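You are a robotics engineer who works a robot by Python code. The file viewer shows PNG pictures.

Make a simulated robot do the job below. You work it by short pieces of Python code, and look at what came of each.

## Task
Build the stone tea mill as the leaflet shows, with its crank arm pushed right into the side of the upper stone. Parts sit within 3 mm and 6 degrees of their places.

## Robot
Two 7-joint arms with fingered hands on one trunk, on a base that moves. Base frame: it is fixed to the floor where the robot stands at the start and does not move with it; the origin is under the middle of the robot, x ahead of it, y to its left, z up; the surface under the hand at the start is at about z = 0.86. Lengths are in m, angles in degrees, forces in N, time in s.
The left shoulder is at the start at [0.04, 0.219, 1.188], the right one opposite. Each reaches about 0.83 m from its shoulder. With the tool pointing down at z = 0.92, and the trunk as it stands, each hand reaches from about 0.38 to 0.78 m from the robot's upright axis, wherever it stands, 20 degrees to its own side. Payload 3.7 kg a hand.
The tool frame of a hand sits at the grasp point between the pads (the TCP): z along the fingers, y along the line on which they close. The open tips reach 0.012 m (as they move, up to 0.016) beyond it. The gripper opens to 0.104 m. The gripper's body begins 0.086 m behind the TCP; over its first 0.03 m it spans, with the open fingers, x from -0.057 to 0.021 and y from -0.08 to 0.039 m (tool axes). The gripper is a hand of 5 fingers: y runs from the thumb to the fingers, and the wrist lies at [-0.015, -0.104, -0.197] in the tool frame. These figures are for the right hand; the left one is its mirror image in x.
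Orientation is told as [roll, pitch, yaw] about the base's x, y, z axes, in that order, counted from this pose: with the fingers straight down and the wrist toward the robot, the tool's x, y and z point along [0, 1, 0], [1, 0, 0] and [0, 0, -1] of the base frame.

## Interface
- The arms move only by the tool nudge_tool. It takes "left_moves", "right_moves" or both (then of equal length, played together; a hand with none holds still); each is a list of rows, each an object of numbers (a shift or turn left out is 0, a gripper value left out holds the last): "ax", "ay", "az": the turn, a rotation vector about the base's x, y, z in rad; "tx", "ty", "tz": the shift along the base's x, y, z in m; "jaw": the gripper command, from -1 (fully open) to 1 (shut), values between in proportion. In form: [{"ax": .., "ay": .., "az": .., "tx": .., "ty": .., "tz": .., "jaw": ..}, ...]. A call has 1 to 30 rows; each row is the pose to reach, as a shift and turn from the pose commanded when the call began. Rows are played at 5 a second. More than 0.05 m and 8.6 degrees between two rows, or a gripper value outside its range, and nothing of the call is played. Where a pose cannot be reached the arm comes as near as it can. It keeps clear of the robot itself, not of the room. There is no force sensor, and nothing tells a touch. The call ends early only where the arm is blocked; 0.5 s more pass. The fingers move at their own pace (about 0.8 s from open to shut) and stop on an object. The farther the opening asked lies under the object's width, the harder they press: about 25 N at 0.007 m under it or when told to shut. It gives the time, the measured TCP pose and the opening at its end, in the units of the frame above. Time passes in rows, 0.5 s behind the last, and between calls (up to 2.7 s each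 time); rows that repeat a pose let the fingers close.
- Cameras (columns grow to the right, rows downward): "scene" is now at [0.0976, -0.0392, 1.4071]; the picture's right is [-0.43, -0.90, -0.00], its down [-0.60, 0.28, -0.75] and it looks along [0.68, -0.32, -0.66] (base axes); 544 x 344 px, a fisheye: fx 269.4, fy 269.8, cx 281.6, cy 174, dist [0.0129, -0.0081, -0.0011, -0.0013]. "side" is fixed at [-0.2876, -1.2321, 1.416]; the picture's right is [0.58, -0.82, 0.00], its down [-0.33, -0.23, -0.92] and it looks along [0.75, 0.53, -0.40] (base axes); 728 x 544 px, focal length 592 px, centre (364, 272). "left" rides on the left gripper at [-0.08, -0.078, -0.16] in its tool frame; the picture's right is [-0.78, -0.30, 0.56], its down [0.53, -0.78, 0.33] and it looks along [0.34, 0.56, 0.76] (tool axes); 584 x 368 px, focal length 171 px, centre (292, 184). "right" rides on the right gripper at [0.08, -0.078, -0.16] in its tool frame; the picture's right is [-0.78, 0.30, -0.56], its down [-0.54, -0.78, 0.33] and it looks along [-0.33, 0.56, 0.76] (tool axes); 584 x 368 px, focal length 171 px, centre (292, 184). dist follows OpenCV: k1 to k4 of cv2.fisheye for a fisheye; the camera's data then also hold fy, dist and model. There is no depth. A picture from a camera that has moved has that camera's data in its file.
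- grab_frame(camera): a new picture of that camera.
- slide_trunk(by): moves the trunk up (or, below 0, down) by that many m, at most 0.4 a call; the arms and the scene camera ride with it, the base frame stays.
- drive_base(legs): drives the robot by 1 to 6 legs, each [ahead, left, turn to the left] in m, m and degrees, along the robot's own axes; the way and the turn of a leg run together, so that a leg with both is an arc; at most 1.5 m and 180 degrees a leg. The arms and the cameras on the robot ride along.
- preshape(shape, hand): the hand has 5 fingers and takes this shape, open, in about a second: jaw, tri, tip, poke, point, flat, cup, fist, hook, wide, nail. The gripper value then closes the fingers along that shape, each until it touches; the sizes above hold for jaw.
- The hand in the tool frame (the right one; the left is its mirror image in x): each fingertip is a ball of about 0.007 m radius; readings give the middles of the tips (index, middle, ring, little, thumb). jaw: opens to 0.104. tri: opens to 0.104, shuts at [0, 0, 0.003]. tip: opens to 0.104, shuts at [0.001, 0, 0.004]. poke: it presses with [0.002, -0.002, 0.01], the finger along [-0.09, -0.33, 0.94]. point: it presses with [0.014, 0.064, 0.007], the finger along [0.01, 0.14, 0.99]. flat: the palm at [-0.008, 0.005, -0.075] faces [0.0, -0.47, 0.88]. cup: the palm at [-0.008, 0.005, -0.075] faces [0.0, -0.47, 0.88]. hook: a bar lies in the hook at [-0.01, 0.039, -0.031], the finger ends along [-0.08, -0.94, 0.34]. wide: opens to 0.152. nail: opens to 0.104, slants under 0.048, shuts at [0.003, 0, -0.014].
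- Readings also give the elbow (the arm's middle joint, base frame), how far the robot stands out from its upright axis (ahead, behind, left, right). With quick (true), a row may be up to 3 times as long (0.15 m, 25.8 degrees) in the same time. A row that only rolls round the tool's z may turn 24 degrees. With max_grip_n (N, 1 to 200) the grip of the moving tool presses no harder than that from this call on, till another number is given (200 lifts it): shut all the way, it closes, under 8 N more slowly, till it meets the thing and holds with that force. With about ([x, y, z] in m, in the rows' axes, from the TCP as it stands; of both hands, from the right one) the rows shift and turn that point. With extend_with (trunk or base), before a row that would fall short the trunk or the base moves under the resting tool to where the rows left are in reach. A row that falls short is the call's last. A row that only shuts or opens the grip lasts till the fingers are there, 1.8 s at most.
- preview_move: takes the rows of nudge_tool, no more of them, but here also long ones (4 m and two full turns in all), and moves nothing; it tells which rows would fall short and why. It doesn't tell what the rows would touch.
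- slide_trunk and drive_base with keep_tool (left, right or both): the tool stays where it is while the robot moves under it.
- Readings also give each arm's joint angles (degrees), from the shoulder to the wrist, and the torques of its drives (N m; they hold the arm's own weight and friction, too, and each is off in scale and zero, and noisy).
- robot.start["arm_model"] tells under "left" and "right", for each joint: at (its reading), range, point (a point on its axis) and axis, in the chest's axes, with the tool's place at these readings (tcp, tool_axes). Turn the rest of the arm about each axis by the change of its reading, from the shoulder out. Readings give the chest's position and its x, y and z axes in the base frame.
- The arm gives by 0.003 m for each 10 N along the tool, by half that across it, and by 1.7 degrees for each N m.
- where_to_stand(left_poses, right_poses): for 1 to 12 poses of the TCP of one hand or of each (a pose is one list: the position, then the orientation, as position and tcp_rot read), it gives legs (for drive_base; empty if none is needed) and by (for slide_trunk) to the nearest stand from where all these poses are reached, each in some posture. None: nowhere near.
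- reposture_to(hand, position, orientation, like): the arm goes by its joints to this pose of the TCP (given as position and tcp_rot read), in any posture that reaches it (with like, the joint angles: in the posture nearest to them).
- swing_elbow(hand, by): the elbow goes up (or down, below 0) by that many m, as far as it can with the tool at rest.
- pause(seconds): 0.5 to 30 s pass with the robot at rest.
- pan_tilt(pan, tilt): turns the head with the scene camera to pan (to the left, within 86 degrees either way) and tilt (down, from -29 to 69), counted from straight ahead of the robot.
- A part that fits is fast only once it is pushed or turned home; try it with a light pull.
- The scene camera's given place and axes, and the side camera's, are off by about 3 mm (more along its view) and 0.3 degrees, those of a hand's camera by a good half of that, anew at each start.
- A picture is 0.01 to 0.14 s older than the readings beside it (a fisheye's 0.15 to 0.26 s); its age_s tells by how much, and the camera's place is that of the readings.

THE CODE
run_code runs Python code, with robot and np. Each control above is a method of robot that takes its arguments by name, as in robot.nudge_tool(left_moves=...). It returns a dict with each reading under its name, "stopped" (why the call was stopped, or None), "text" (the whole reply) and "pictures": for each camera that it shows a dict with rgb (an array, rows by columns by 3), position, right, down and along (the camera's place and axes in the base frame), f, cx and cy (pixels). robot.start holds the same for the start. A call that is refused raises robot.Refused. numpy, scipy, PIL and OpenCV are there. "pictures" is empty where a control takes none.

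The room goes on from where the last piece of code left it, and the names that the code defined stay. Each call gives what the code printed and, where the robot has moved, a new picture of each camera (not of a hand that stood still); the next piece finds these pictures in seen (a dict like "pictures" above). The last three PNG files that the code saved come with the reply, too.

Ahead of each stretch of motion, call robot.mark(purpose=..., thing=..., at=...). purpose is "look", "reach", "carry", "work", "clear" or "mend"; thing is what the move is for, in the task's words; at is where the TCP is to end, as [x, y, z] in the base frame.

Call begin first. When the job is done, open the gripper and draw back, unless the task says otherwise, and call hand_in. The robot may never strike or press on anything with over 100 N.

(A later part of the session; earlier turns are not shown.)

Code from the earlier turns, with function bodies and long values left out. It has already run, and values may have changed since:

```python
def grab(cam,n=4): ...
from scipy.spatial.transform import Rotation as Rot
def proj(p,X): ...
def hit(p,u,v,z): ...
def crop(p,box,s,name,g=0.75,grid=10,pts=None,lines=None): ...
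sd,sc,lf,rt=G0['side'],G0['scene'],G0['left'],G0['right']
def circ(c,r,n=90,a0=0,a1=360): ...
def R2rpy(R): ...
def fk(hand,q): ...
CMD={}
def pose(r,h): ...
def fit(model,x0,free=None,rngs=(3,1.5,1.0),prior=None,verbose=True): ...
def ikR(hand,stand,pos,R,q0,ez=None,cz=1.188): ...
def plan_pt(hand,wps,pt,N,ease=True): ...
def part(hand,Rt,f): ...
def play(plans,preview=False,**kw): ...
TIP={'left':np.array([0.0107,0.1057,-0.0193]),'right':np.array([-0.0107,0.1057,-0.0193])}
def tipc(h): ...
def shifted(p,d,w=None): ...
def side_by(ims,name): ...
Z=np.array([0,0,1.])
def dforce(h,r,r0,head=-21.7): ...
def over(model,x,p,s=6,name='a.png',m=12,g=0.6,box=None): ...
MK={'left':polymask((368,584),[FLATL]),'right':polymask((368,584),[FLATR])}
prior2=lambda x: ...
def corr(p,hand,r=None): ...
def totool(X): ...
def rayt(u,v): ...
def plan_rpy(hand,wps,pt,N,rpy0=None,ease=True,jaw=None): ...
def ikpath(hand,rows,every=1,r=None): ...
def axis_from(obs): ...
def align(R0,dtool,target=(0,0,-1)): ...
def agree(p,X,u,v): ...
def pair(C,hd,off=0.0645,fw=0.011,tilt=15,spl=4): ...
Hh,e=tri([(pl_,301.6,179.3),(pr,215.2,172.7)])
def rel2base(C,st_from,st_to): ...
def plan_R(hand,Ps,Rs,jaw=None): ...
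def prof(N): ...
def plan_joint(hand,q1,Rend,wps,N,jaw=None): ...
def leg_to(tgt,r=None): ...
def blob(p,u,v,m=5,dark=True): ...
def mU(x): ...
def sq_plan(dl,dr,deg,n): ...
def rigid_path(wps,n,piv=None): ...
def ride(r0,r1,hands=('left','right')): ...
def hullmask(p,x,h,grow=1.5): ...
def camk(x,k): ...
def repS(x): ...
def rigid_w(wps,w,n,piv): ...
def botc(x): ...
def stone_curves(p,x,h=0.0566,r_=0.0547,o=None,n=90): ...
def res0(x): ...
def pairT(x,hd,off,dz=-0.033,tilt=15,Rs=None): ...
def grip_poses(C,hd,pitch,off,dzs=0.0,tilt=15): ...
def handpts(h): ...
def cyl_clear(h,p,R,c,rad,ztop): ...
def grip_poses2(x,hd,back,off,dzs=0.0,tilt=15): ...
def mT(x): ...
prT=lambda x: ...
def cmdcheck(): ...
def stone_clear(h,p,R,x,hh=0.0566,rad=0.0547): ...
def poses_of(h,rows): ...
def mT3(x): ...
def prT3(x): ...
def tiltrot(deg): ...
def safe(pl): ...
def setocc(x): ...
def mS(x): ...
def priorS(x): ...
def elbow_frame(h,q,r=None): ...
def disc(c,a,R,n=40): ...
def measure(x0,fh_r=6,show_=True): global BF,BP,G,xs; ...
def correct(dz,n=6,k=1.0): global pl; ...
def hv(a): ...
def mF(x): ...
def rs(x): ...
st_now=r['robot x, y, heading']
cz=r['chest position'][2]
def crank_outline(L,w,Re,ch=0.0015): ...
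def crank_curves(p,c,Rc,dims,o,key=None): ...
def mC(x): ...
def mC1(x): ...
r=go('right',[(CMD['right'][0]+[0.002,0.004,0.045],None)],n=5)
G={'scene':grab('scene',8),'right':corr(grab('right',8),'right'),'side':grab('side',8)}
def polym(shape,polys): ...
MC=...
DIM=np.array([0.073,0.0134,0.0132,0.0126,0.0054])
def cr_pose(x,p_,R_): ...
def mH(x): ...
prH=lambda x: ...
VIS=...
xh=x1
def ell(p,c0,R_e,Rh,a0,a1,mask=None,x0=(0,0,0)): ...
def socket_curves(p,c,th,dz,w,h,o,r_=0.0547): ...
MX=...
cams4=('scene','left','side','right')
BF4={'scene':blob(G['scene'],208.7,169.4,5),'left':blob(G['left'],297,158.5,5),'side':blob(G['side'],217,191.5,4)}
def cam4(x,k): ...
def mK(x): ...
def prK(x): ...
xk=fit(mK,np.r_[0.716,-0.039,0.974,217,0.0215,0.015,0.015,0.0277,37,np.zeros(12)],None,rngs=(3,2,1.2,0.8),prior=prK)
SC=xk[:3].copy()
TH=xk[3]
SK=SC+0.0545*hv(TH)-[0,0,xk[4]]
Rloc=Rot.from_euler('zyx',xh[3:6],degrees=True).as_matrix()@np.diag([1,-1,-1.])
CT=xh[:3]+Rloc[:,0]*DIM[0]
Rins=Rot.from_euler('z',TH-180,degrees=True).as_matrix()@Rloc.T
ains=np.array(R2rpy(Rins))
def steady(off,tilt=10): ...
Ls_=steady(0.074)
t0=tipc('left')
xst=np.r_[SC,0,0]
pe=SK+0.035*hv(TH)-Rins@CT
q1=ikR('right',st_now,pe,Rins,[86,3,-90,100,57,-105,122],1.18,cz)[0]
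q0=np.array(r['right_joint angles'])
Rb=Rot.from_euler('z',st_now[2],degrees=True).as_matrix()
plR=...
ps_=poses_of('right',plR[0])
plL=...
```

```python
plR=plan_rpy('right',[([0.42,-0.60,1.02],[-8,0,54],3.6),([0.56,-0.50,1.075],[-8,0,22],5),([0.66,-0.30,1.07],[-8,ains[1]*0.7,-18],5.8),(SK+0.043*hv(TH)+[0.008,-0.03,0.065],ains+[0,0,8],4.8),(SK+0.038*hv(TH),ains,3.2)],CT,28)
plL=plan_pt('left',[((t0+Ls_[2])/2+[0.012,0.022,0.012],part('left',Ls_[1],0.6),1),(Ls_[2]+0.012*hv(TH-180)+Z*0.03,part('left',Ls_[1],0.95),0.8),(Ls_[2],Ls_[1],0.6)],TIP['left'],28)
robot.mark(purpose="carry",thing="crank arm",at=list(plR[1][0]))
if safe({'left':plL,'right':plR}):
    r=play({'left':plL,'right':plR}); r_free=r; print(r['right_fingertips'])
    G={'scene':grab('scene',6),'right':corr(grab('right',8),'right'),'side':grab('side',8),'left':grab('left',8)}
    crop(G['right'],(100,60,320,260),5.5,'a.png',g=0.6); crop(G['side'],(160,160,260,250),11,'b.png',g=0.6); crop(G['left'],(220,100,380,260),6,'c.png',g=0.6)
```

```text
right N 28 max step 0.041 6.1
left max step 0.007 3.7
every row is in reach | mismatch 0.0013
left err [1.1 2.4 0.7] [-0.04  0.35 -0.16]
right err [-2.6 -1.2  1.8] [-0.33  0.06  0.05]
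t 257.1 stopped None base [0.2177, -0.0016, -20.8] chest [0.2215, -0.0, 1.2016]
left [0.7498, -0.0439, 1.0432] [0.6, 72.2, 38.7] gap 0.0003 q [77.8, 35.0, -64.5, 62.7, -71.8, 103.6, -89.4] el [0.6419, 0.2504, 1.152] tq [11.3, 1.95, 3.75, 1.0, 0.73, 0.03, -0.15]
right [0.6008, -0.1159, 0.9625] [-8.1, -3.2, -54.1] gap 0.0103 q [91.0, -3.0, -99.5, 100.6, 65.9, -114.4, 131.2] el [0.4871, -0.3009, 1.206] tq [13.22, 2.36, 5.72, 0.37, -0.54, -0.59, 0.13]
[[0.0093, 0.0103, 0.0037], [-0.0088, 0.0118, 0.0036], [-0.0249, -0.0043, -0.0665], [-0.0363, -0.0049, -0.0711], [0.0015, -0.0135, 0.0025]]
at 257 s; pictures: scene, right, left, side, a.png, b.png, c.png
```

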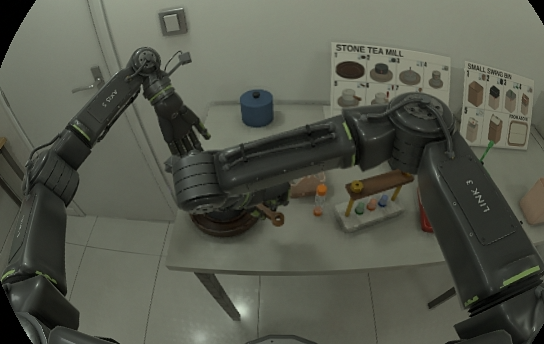

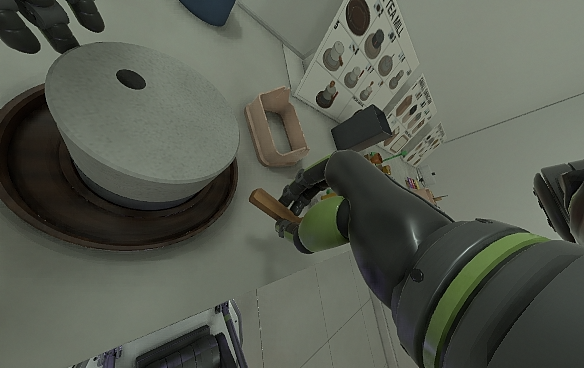

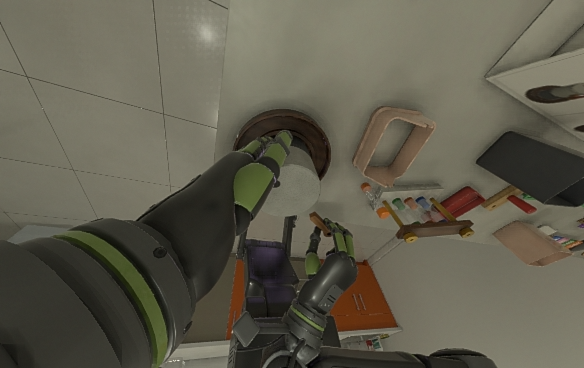

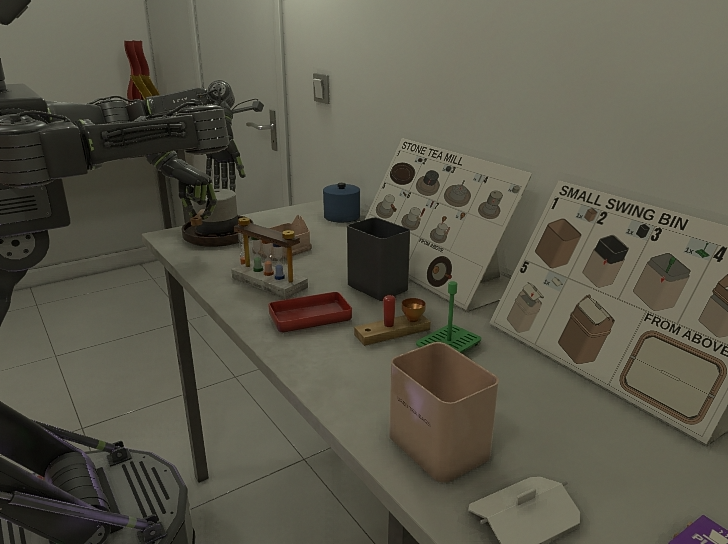

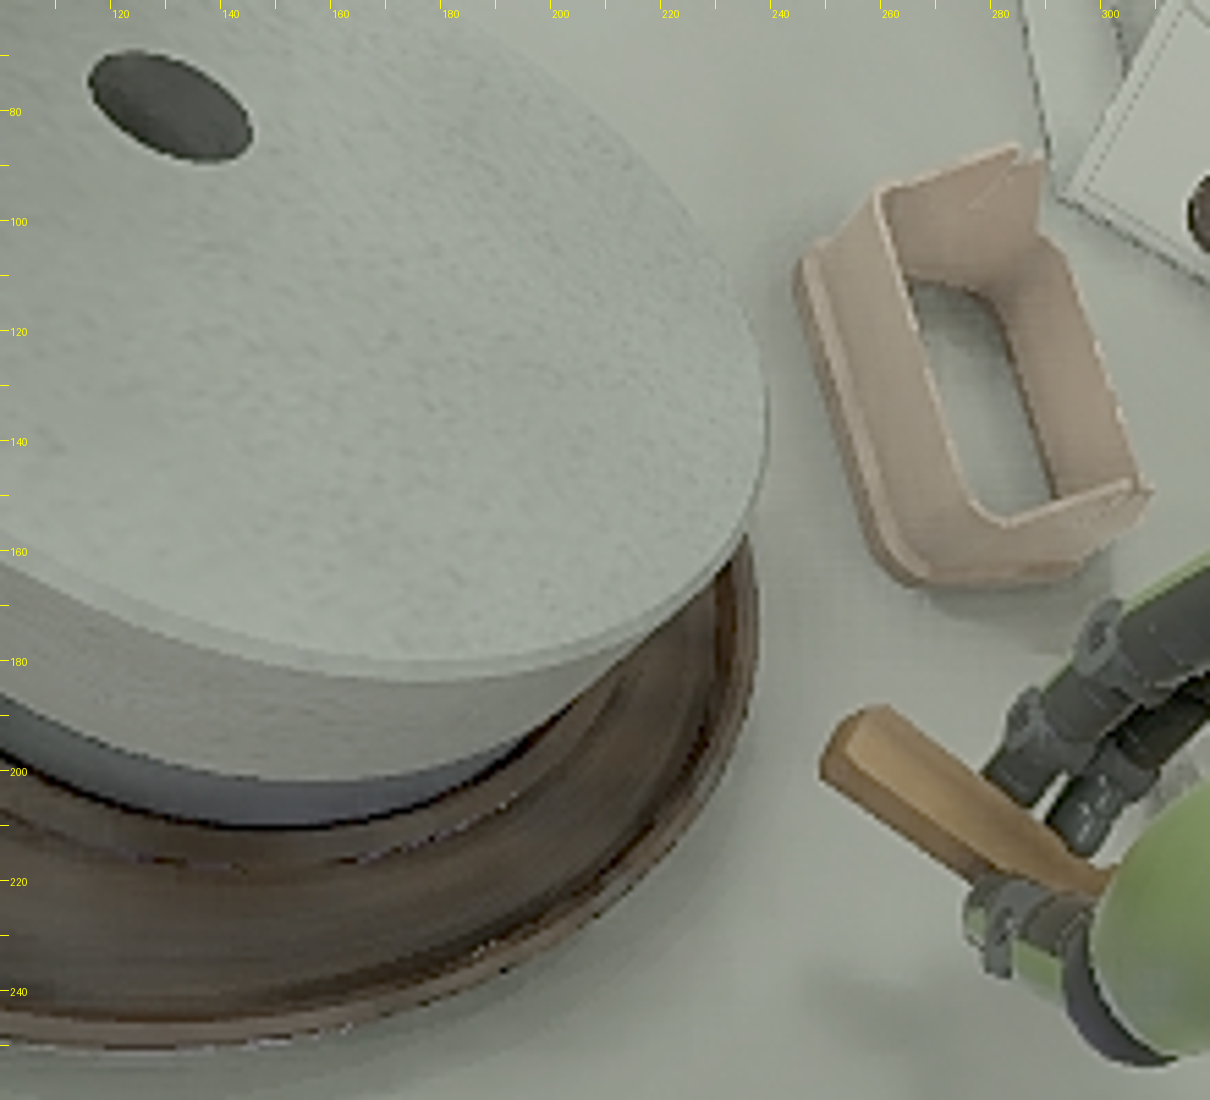

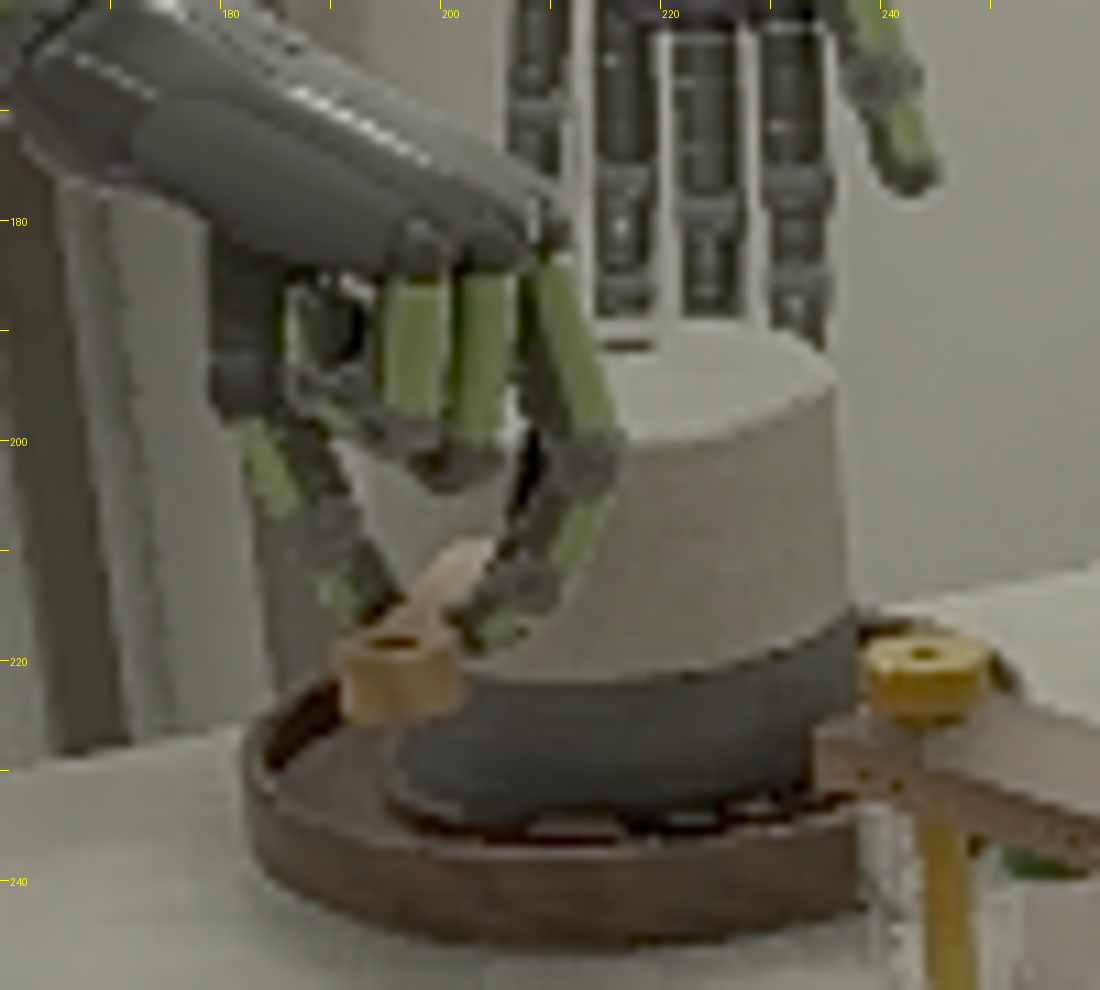

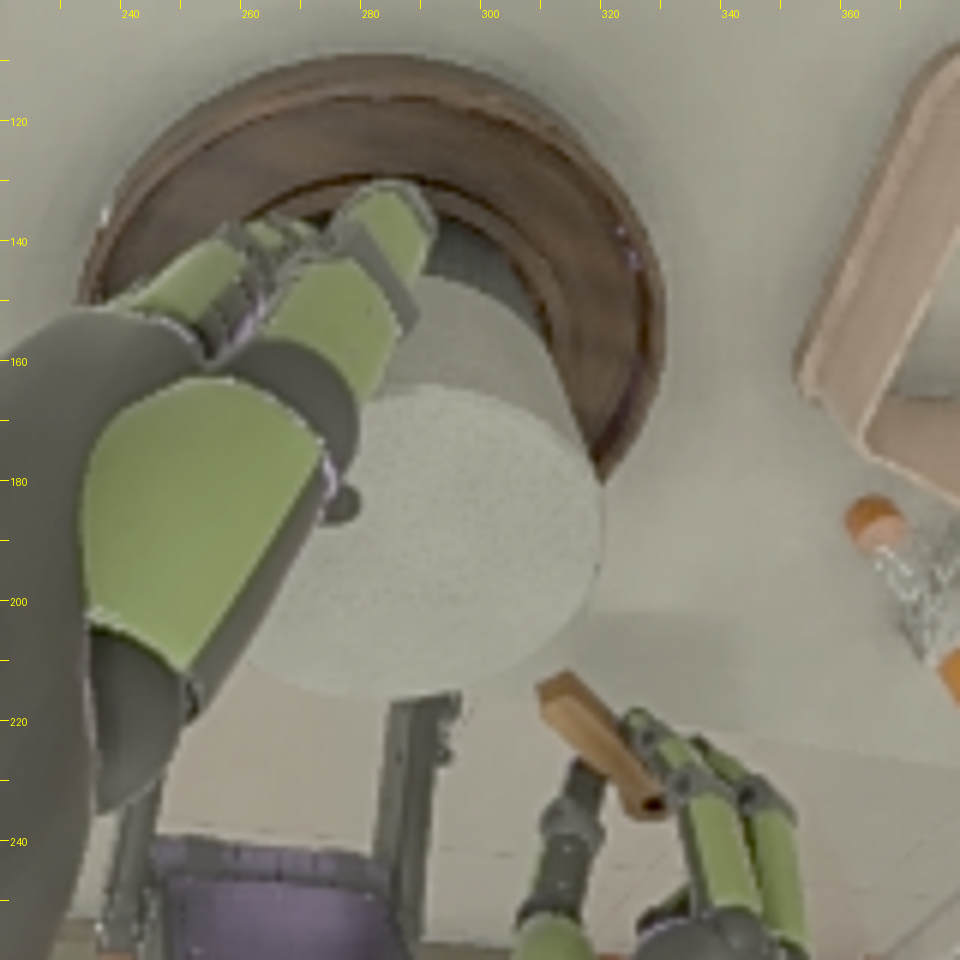

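```python
CAMS=('right','left','side','scene')
SIG=np.r_[[0.0015]*3+[0.003]*3,[0.002]*3+[0.004]*3,[0.003]*3+[0.005]*3,[0.003]*3+[0.008]*3]
VS={}
def stone2(p,key,c,R,ch,H,o,fine):
    out=[]; a=np.linspace(0,360,181)[:-1]; rad=np.c_[np.cos(np.radians(a)),np.sin(np.radians(a)),np.zeros(180)]
    inner=c+(R-ch)*rad; outer=c+R*rad-Z*ch; bot=c+(R-0.0003)*rad-Z*H
    if key not in VS:
        v=p['position']-outer; v/=np.linalg.norm(v,axis=1)[:,None]; Ui,Uo=proj(p,inner),proj(p,outer); T=np.gradient(Ui,axis=0); T/=np.linalg.norm(T,axis=1)[:,None]
        sep=np.abs((Uo-Ui)[:,0]*T[:,1]-(Uo-Ui)[:,1]*T[:,0]); chv=((rad+Z)*v).sum(1)>0; wall=(rad*v).sum(1)
        VS[key]=dict(inner=(~chv)|(sep>2.2),outer=chv&(sep>2.2),mid=chv&(sep<1.3),bot=wall>0.12)
    for nm,X in (('inner',inner),('outer',outer),('mid',(inner+outer)/2),('bot',bot)):
        idx=np.where(VS[key][nm])[0]
        for seg in np.split(idx,np.where(np.diff(idx)>1)[0]+1):
            if len(seg)>=3: out.append((p,X[seg],o))
    return out
def camJ(x,k): return shifted(G[CAMS[k]],x[16+6*k:19+6*k],x[19+6*k:22+6*k])
def crJ(x): return x[8:11],Rot.from_euler('ZYX',x[11:14],degrees=True).as_matrix()
def mJ(x):
    out=[]; c,Rc=crJ(x); dims=[DIM[0],x[14],x[15],DIM[3],DIM[4]]
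    for k,cam in enumerate(CAMS):
        p=camJ(x,k)
        out+=stone2(p,cam,x[:3],x[3],x[4],x[5],dict(thr=2,mask=MS_[cam]),cam=='right')
        if cam in MC_: out+=crank_curves(p,c,Rc,dims,dict(thr=3,mask=MC_[cam]),cam)
        if cam=='right': out.append((p,circ(x[:3]+x[6]*hv(x[7]),0.0066,40,0,351),dict(thr=5)))
    return out
p_,R_=pose(r,'right')
def prJ(x):
    c,Rc=crJ(x); Rx=R_@Rloc; e=np.degrees(Rot.from_matrix(Rc@Rx.T).as_rotvec())
    cm=camJ(x,0); off=(c-cm['position'])-(p_+R_@xh[:3]-G['right']['position'])
    return np.r_[x[16:40]/SIG*0.7,e/1.0*0.7,off/0.001*0.7,(x[3]-0.0547)/0.0003,(x[5]-0.0566)/0.001,(x[14]-0.0132)/0.0003,(x[15]-0.0132)/0.0003]
MS_={'right':polym((368,584),[[(0,0),(110,0),(110,50),(0,60)]]),'left':MK['left'],'side':polym((544,728),[[(150,150),(260,150),(260,187),(217,187),(217,215),(205,226),(150,230)]]),'scene':polym((344,544),[[(0,0),(544,0),(544,344),(0,344)]])}
MC_={'right':MC['right'],'left':polym((368,584),[[(322,214),(350,214),(350,260),(330,260),(330,230)],[(305,226),(321,226),(321,260),(305,260)]]),'side':polym((544,728),[[(185,200),(197,200),(197,215),(185,216)],[(204,200),(220,200),(220,220),(201,220),(201,214)]]),'scene':polym((344,544),[[(200,150),(300,150),(300,205),(272,212),(264,222),(200,230)]])}
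c,Rc=p_+R_@xh[:3],R_@Rloc
xj=np.r_[SC,0.0547,0.002,0.0566,0.0275,34.2,c,Rot.from_matrix(Rc).as_euler('ZYX',degrees=True),0.0132,0.0132,np.zeros(24)]
# coarse start: put the stone under the right camera's feed hole
fh=hit(G['right'],131,79,SC[2]); xj[:2]=(fh-0.0275*hv(34.2))[:2]; print(xj[:3])
def runJ(xj,rngs=(3,2)):
    global VIS,VS
    VIS={};VS={}; xj=fit(mJ,xj,None,rngs=rngs,prior=prJ,verbose=False); VIS={};VS={}; xj=fit(mJ,xj,None,rngs=(1.2,1.0),prior=prJ,verbose=False); return xj
def repJ(x):
    c,Rc=crJ(x); tip=c+Rc[:,0]*DIM[0]; th=x[7]+180; S=x[:3]+0.0543*hv(th)-Z*0.018; B_=np.c_[hv(x[7]),hv(x[7]+90),Z]
    d=(tip-S)@B_; print('stone',x[:8].round(4),'w,t',x[14:16].round(4),'\ntip-socket (in,left,up) mm',(d*1000).round(1),'yaw err',round(x[11]-x[7],1),'pitch(down+)',round(x[12],1),'roll',round(x[13],1),'\ncam',x[16:40].round(4)); return d
xj=runJ(xj); d=repJ(xj)
over(mJ,xj,G['right'],4.5,'a.png',m=6); side_by([over(mJ,xj,G['left'],7,None,m=6),over(mJ,xj,G['side'],12,None,m=4)],'b.png'); over(mJ,xj,G['scene'],14,'c.png',box=(250,195,300,235))
```

```text
[ 0.7153 -0.0425  0.9742]
stone [ 0.7153 -0.043   0.9734  0.0547  0.002   0.0574  0.0284 34.5058] w,t [0.0136 0.0132] 
tip-socket (in,left,up) mm [-37.    4.2  -0. ] yaw err -0.3 pitch(down+) 0.3 roll -2.2 
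cam [ 0.0002  0.0004  0.0002 -0.0015  0.0009 -0.0005 -0.0022 -0.0032 -0.0005  0.0003 -0.0001 -0.0027  0.0068  0.0005  0.0003 -0.0054  0.0004  0.0019
 -0.0003 -0.     -0.0001  0.0004  0.0044  0.0002]
at 257 s; pictures: a.png, b.png, c.png
```

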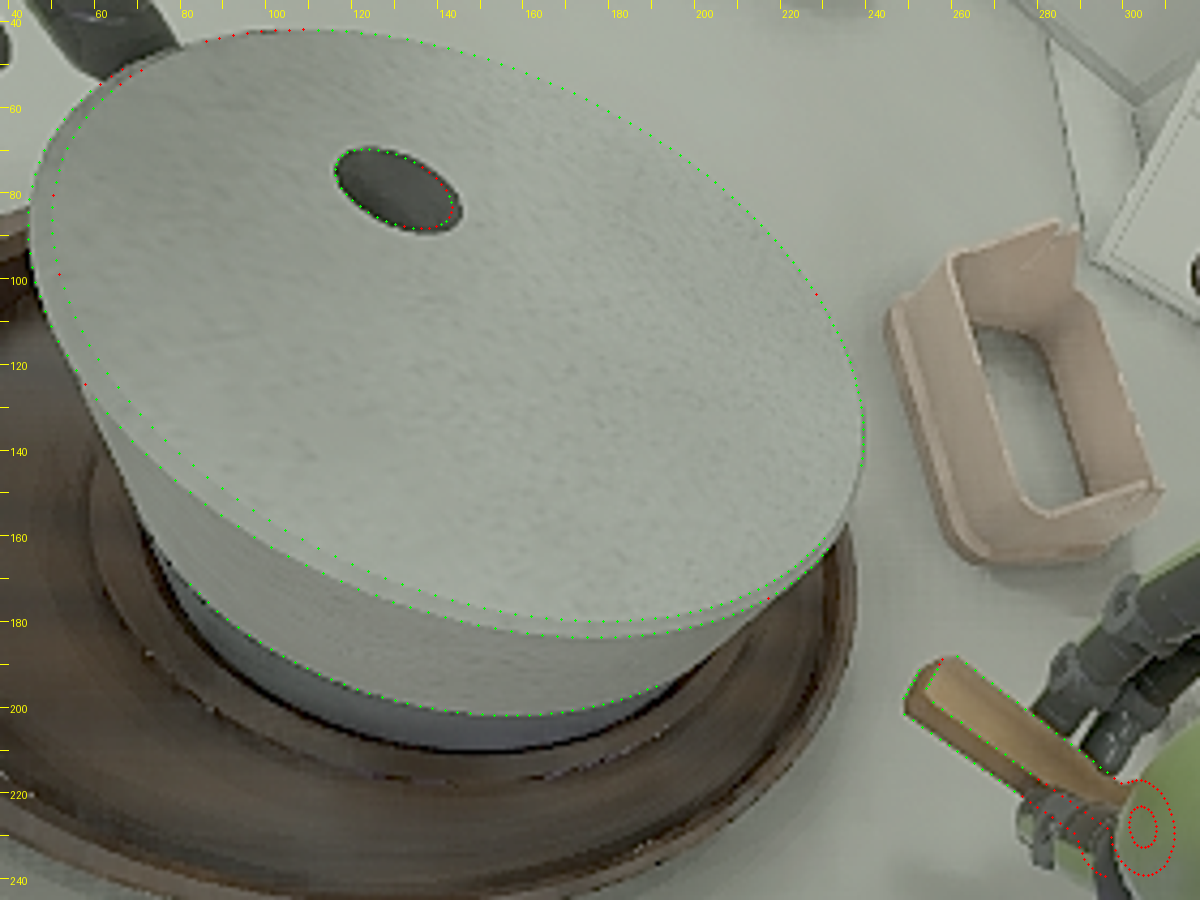

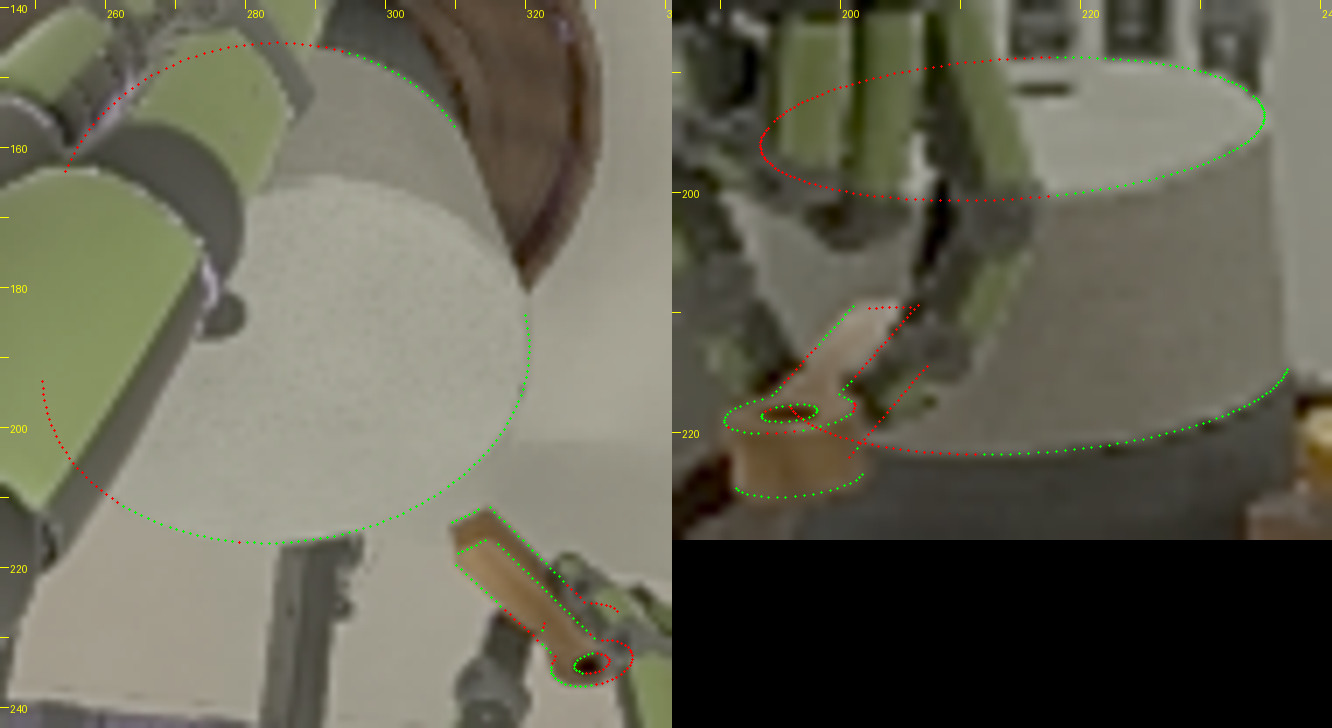

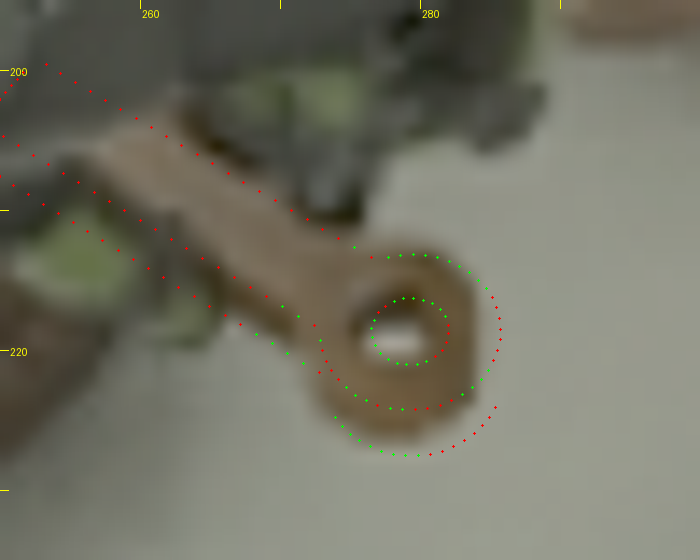

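```python
RF=0.0071
def mJ(x):
    out=[]; c,Rc=crJ(x); dims=[DIM[0],x[14],x[15],DIM[3],DIM[4]]
    for k,cam in enumerate(CAMS):
        p=camJ(x,k)
        if cam!='scene': out+=stone2(p,cam,x[:3],x[3],x[4],x[5],dict(thr=2,mask=MS_[cam]),cam=='right')
        if cam in MC_: out+=crank_curves(p,c,Rc,dims,dict(thr=3,mask=MC_[cam]),cam)
        if cam=='right': out.append((p,circ(x[:3]+x[6]*hv(x[7]),RF,40,0,351),dict(thr=5)))
    return out
MC_.pop('scene')
xj[6]=0.028; xj=runJ(xj,(3,2)); d=repJ(xj)
over(mJ,xj,G['right'],10,'a.png',box=(105,55,160,100)); over(mJ,xj,G['right'],12,'b.png',box=(235,175,310,235))
print(Hh, xk[:9])
```

```text
stone [ 0.7152 -0.043   0.9734  0.0546  0.002   0.0574  0.0279 33.8072] w,t [0.0136 0.0132] 
tip-socket (in,left,up) mm [-37.    3.1  -0.1] yaw err 0.5 pitch(down+) 0.4 roll -1.8 
cam [ 0.0001  0.0003  0.0002 -0.0015  0.001  -0.0007 -0.0023 -0.003  -0.0005  0.0002  0.0001 -0.002   0.0077  0.0005  0.0002 -0.0055  0.0004  0.0024
  0.      0.      0.      0.      0.      0.    ]
[ 0.7179 -0.0396  0.9171] [  0.7149  -0.0388   0.9742 214.2917   0.0179   0.0142   0.0139   0.0273  34.178 ]
at 257 s; pictures: a.png, b.png
```

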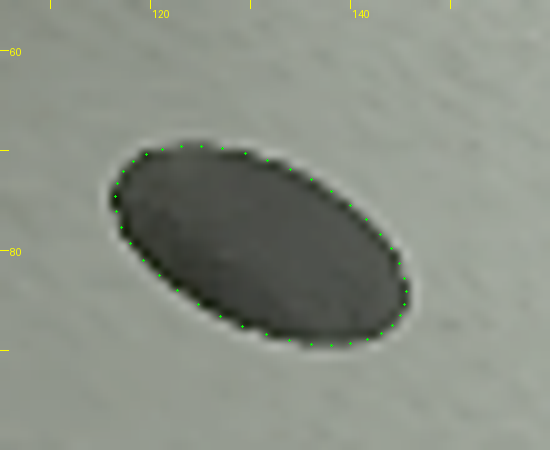

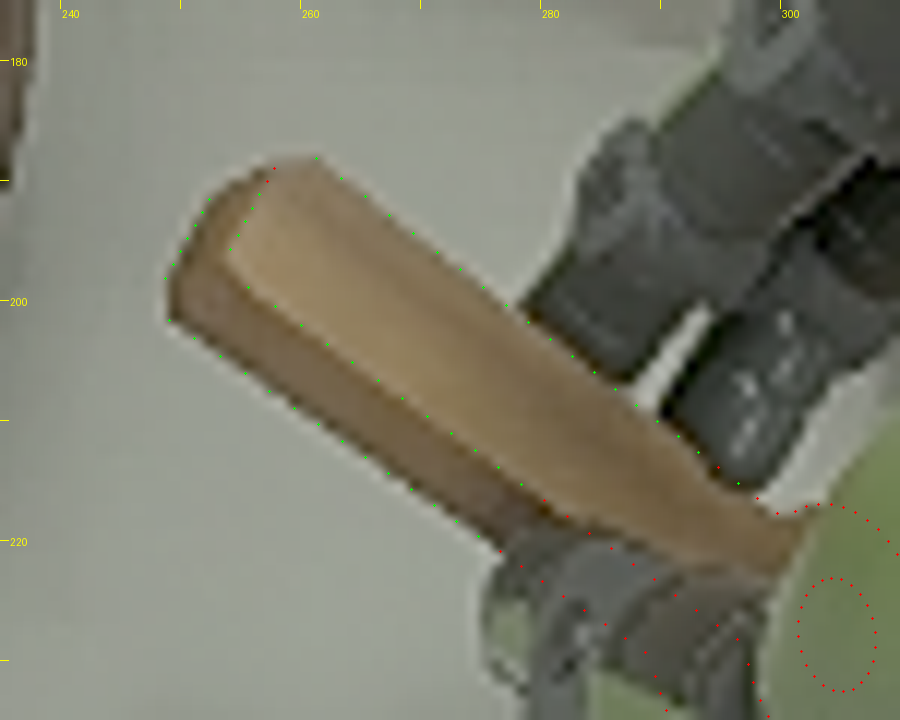

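```python
VS={}
def mQ(x):
    return stone2(sd,'q',x[:3],0.0546,0.002,x[9],dict(thr=1.5),False)+socket_curves(sd,x[:3],x[3],x[4],x[5],x[6],dict(thr=4),0.0546)+[(sd,circ(x[:3]+x[7]*hv(x[8]),RF,30,0,348),dict(thr=5))]
xq=fit(mQ,[0.4275,-1.0757,0.920,180,0.018,0.0142,0.0142,0.028,0,0.0574],None,rngs=(3,2,1.2,1)); over(mQ,xq,sd,9,'a.png',m=5)
print('socket heading - feed heading',xq[3]-xq[8],'under top',xq[4],'over bottom',xq[9]-xq[4])
```

```text
fit [  0.4263  -1.0764   0.9216 179.7801   0.0179   0.0145   0.0145   0.028    0.2101   0.0573] n 286 mad px 0.14 sd [0.0007 0.0001 0.0005 0.1222 0.0001 0.0002 0.0002 0.0002 0.311  0.0002]
socket heading - feed heading 179.5700731014576 under top 0.017889606263465477 over bottom 0.03943993220951168
at 257 s; pictures: a.png
```

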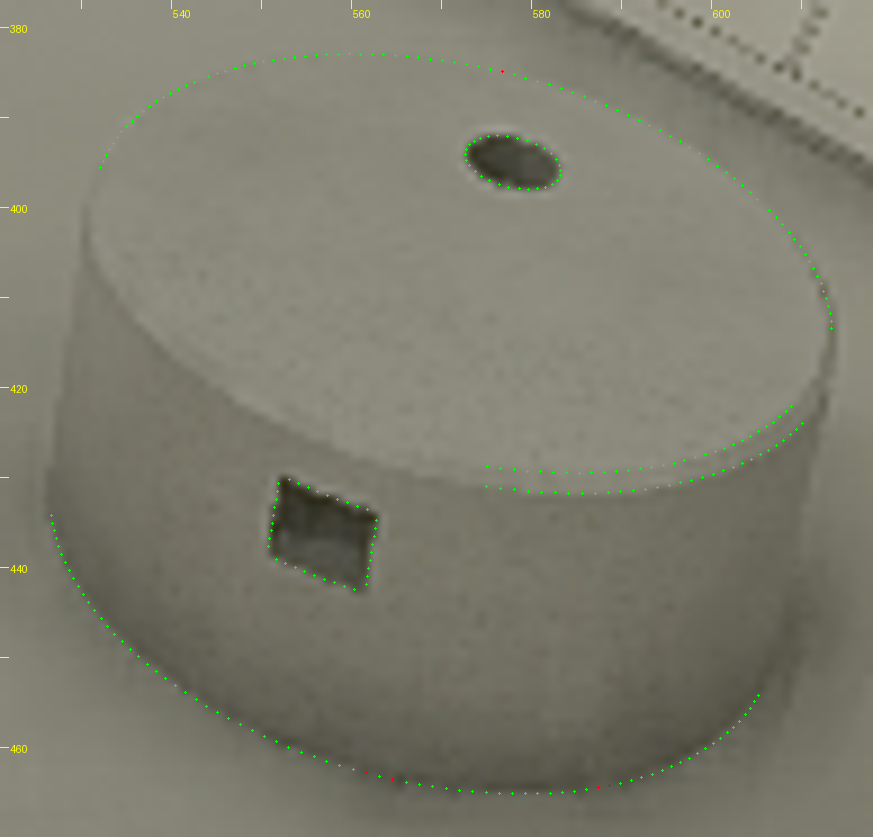

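```python
def crank_move(dd,n,fix=1.0,xj_=None):
    x=xj if xj_ is None else xj_; c,Rc=crJ(x); B_=np.c_[hv(x[7]),hv(x[7]+90),Z]
    Rw=Rot.from_rotvec(fix*Rot.from_matrix(Rot.from_euler('z',x[7],degrees=True).as_matrix()@Rc.T).as_rotvec()).as_matrix()
    t0=CMD['right'][0]+CMD['right'][1]@CT; D=B_@np.array(dd); Dl=B_@(np.array(dd)*[0.4,1,1])
    return plan_pt('right',[(t0+Dl,Rw@CMD['right'][1],1),(t0+D,Rw@CMD['right'][1],1.3)],CT,n),D
plR,D=crank_move([-0.006-d[0],-d[1],-d[2]],7,0.8)
SCL=np.array([0.7172,-0.0402,0.948]); Ls_=pair(SCL,xj[7]-90,0.0625,tilt=10)['left']
eL=pose(r,'left')[0]-CMD['left'][0]
plL=plan_pt('left',[(Ls_[2]-0.5*eL,Ls_[1],1)],TIP['left'],7)
far,_=crank_move([0.04-d[0],-d[1],-d[2]],12,0.8); safe({'right':far})
if safe({'left':plL,'right':plR}):
    r=play({'left':plL,'right':plR}); p_,R_=pose(r,'right')
    G={'right':corr(grab('right',8),'right'),'side':grab('side',8),'left':grab('left',8),'scene':grab('scene',2)}
    x0=xj.copy(); x0[8:11]=p_+R_@xh[:3]; x0[11:14]=[x0[7],0,0]
    MS_['side']=polym((544,728),[[(150,150),(260,150),(260,187),(222,187),(222,215),(208,226),(150,230)]])
    MC_={'right':MC['right']}
    fh=hit(G['right'],*blob(G['right'],*proj(G['right'],x0[:3]+0.028*hv(x0[7])),22),x0[2]); x0[:2]=(fh-0.028*hv(x0[7]))[:2]
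    xj=runJ(x0); d=repJ(xj)
    over(mJ,xj,G['right'],4.5,'a.png',m=6); side_by([crop(G['left'],(250,140,350,250),7,None,g=0.6),crop(G['side'],(180,180,240,230),12,None,g=0.6)],'b.png')
```

```text
right max step 0.006 0.7
left max step 0.002 0.1
right max step 0.008 0.4
every row is in reach | mismatch 0.0015
every row is in reach | mismatch 0.0015
left err [ 0.3  1.  -0.5] [-0.27  0.05 -0.34]
right err [ 0.5 -0.9  1.6] [-0.47  0.05  0.17]
t 259.6 stopped None base [0.2177, -0.0016, -20.8] chest [0.2215, -0.0, 1.2016]
left [0.7411, -0.0546, 1.0416] [-0.6, 72.1, 36.9] gap 0.0003 q [77.2, 34.8, -64.4, 65.3, -71.8, 102.3, -87.6] el [0.6396, 0.2492, 1.1518] tq [11.09, 1.88, 3.49, 1.5, 0.65, 0.02, -0.12]
right [0.6313, -0.1007, 0.9622] [-7.8, -1.9, -54.4] gap 0.0103 q [90.7, -6.1, -98.9, 92.0, 65.0, -111.8, 126.3] el [0.488, -0.28, 1.2029] tq [13.81, 2.54, 5.74, 0.01, -0.56, -0.56, 0.1]
stone [ 0.7173 -0.042   0.9742  0.0546  0.002   0.0577  0.0278 33.9934] w,t [0.0134 0.0132] 
tip-socket (in,left,up) mm [-5.1  0.2 -0.2] yaw err 0.3 pitch(down+) 1.3 roll -0.7 
cam [ 0.0004  0.0007 -0.0001 -0.0018  0.002  -0.0002 -0.0017 -0.0027  0.      0.0013  0.0008  0.0005  0.0003 -0.0001  0.0003 -0.0033  0.0006 -0.0018
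  0.      0.      0.      0.      0.      0.    ]
at 260 s; pictures: scene, right, left, side, a.png, b.png
```

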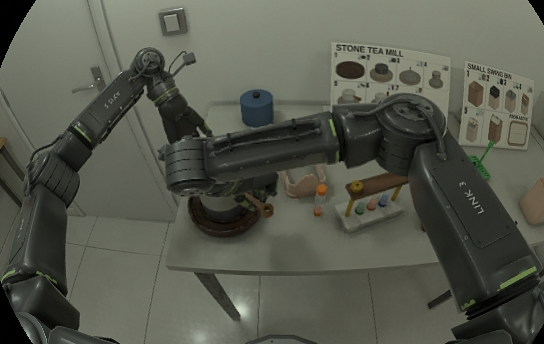

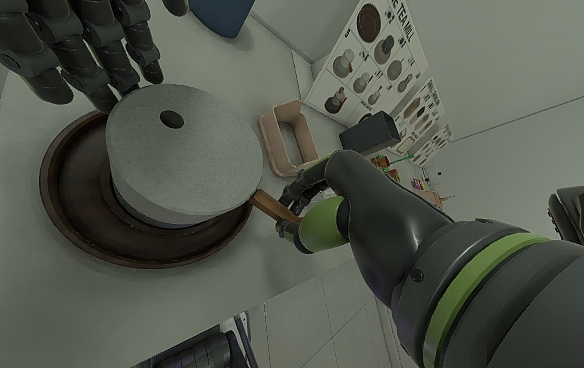

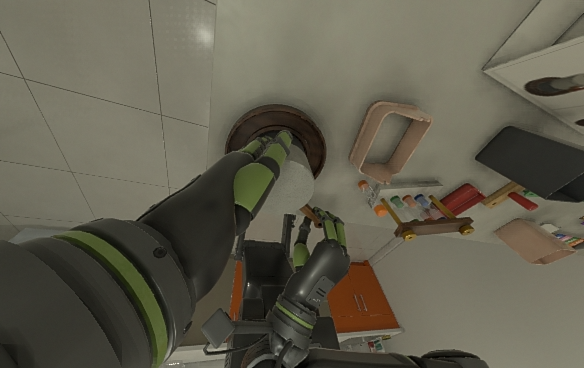

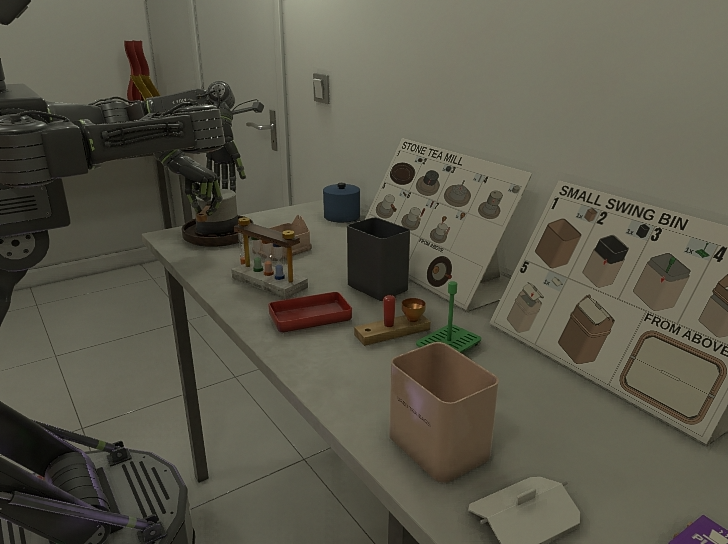

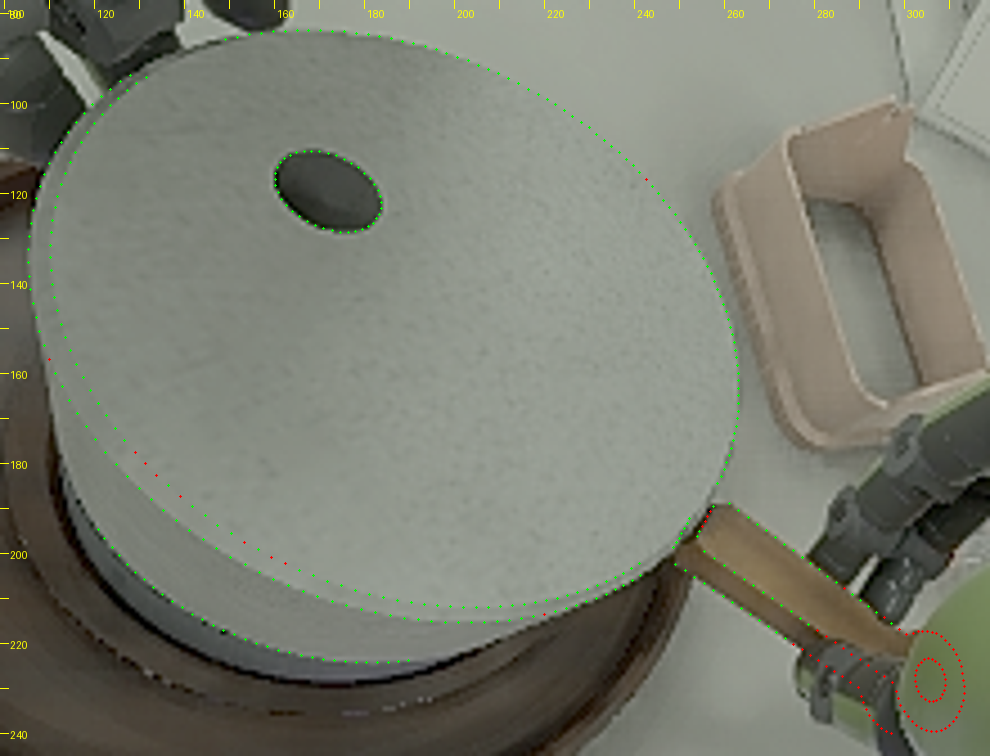

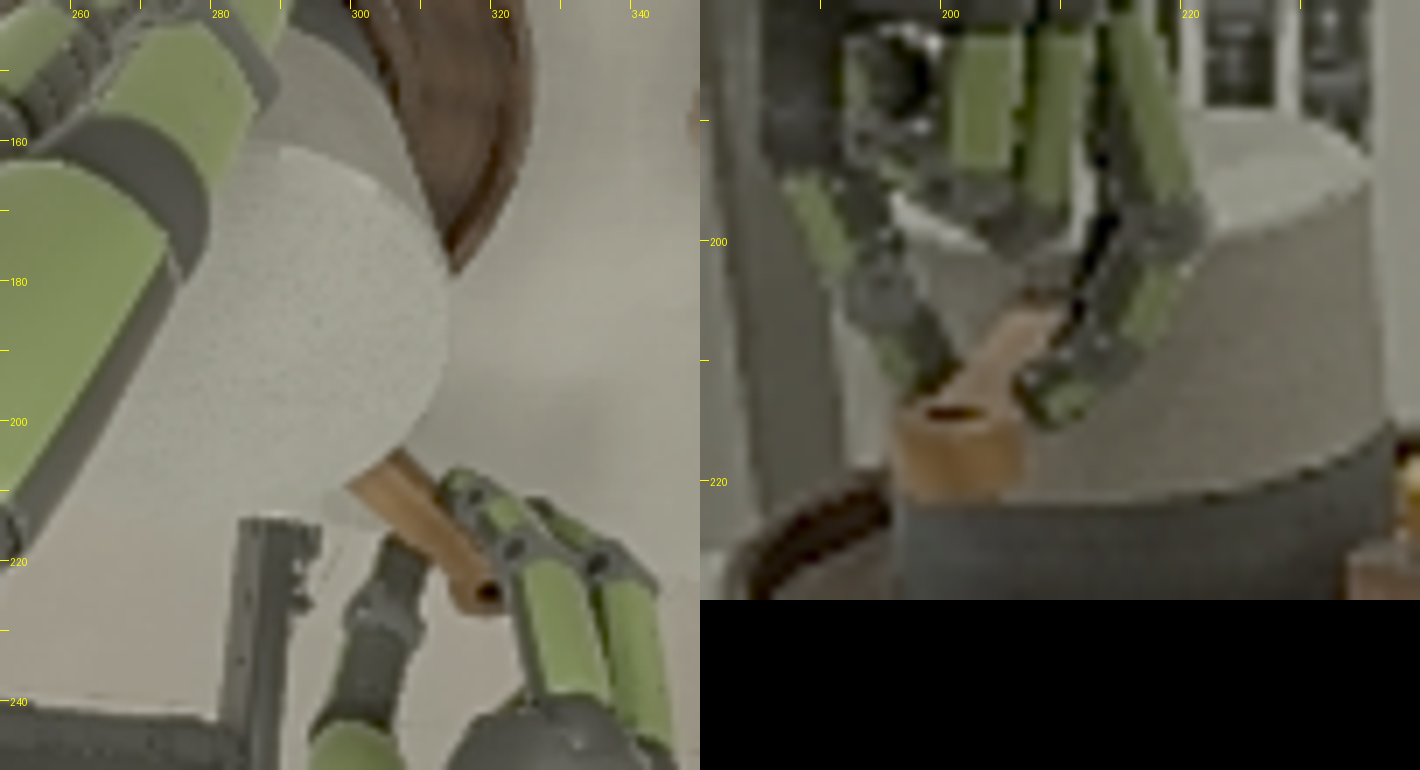

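```python
robot.mark(purpose="work",thing="crank arm",at=list(CMD['right'][0]+0.032*hv(34)))
r_free=r
def look_in():
    global G,xj,d,p_,R_
    p_,R_=pose(r,'right')
    G={'right':corr(grab('right',8),'right'),'side':grab('side',8),'left':grab('left',8),'scene':G['scene']}
    x0=xj.copy(); x0[8:11]=p_+R_@xh[:3]; x0[11:14]=[x0[7],0,0]
    fh=hit(G['right'],*blob(G['right'],*proj(G['right'],x0[:3]+0.028*hv(x0[7])),20),x0[2]); x0[:2]=(fh-0.028*hv(x0[7]))[:2]
    MC_['right']=MC['right']|hullmask(G['right'],np.r_[x0[:3],0,0],0.057,1.5)
    MS_['side']=polym((544,728),[[(150,150),(260,150),(260,187),(228,187),(228,215),(214,219),(150,219)]])
    xj=runJ(x0); d=repJ(xj)
    over(mJ,xj,G['right'],5,'a.png',m=6); side_by([crop(G['left'],(250,140,350,250),7,None,g=0.6),crop(G['side'],(180,180,240,230),12,None,g=0.6)],'b.png')
plR,D=crank_move([0.015,-d[1],-d[2]],7,0.4)
if safe({'right':plR}):
    r=play({'right':plR}); print(r['right_fingertips'],dforce('right',r,r_free)[0],dforce('left',r,r_free)[0]); look_in()
```

```text
right max step 0.003 0.3
every row is in reach | mismatch 0.0018
right err [ 0.2 -0.9  1.2] [-0.1  0.1  0.1]
t 261.2 stopped None base [0.2177, -0.0016, -20.8] chest [0.2216, 0.0002, 1.2016]
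right [0.6434, -0.0925, 0.9616] [-7.1, -1.3, -54.6] gap 0.0103 q [90.5, -7.7, -98.5, 88.4, 64.4, -110.5, 124.6] el [0.4916, -0.2712, 1.2021] tq [13.6, 1.8, 5.7, 0.03, -0.6, -0.47, 0.11]
[[0.0093, 0.0103, 0.0037], [-0.0088, 0.0118, 0.0036], [-0.0249, -0.0043, -0.0665], [-0.0363, -0.0049, -0.0711], [0.0, -0.0134, 0.003]] [ 0.3 -0.4 -0.1] [-0.3 -0.6 -1. ]
stone [ 0.7154 -0.0412  0.9707  0.0547 -0.      0.057   0.0282 31.4029] w,t [0.0132 0.0132] 
tip-socket (in,left,up) mm [10.4 -0.7  4. ] yaw err 2.8 pitch(down+) 0.1 roll 0.4 
cam [ 0.0003  0.0004  0.0002  0.0001  0.0013  0.0005 -0.0031 -0.0014 -0.0003 -0.001  -0.0007  0.0005  0.0008  0.0002 -0.0002  0.0003  0.0068 -0.0034
  0.      0.      0.      0.      0.      0.    ]
at 261 s; pictures: scene, right, side, a.png, b.png
```

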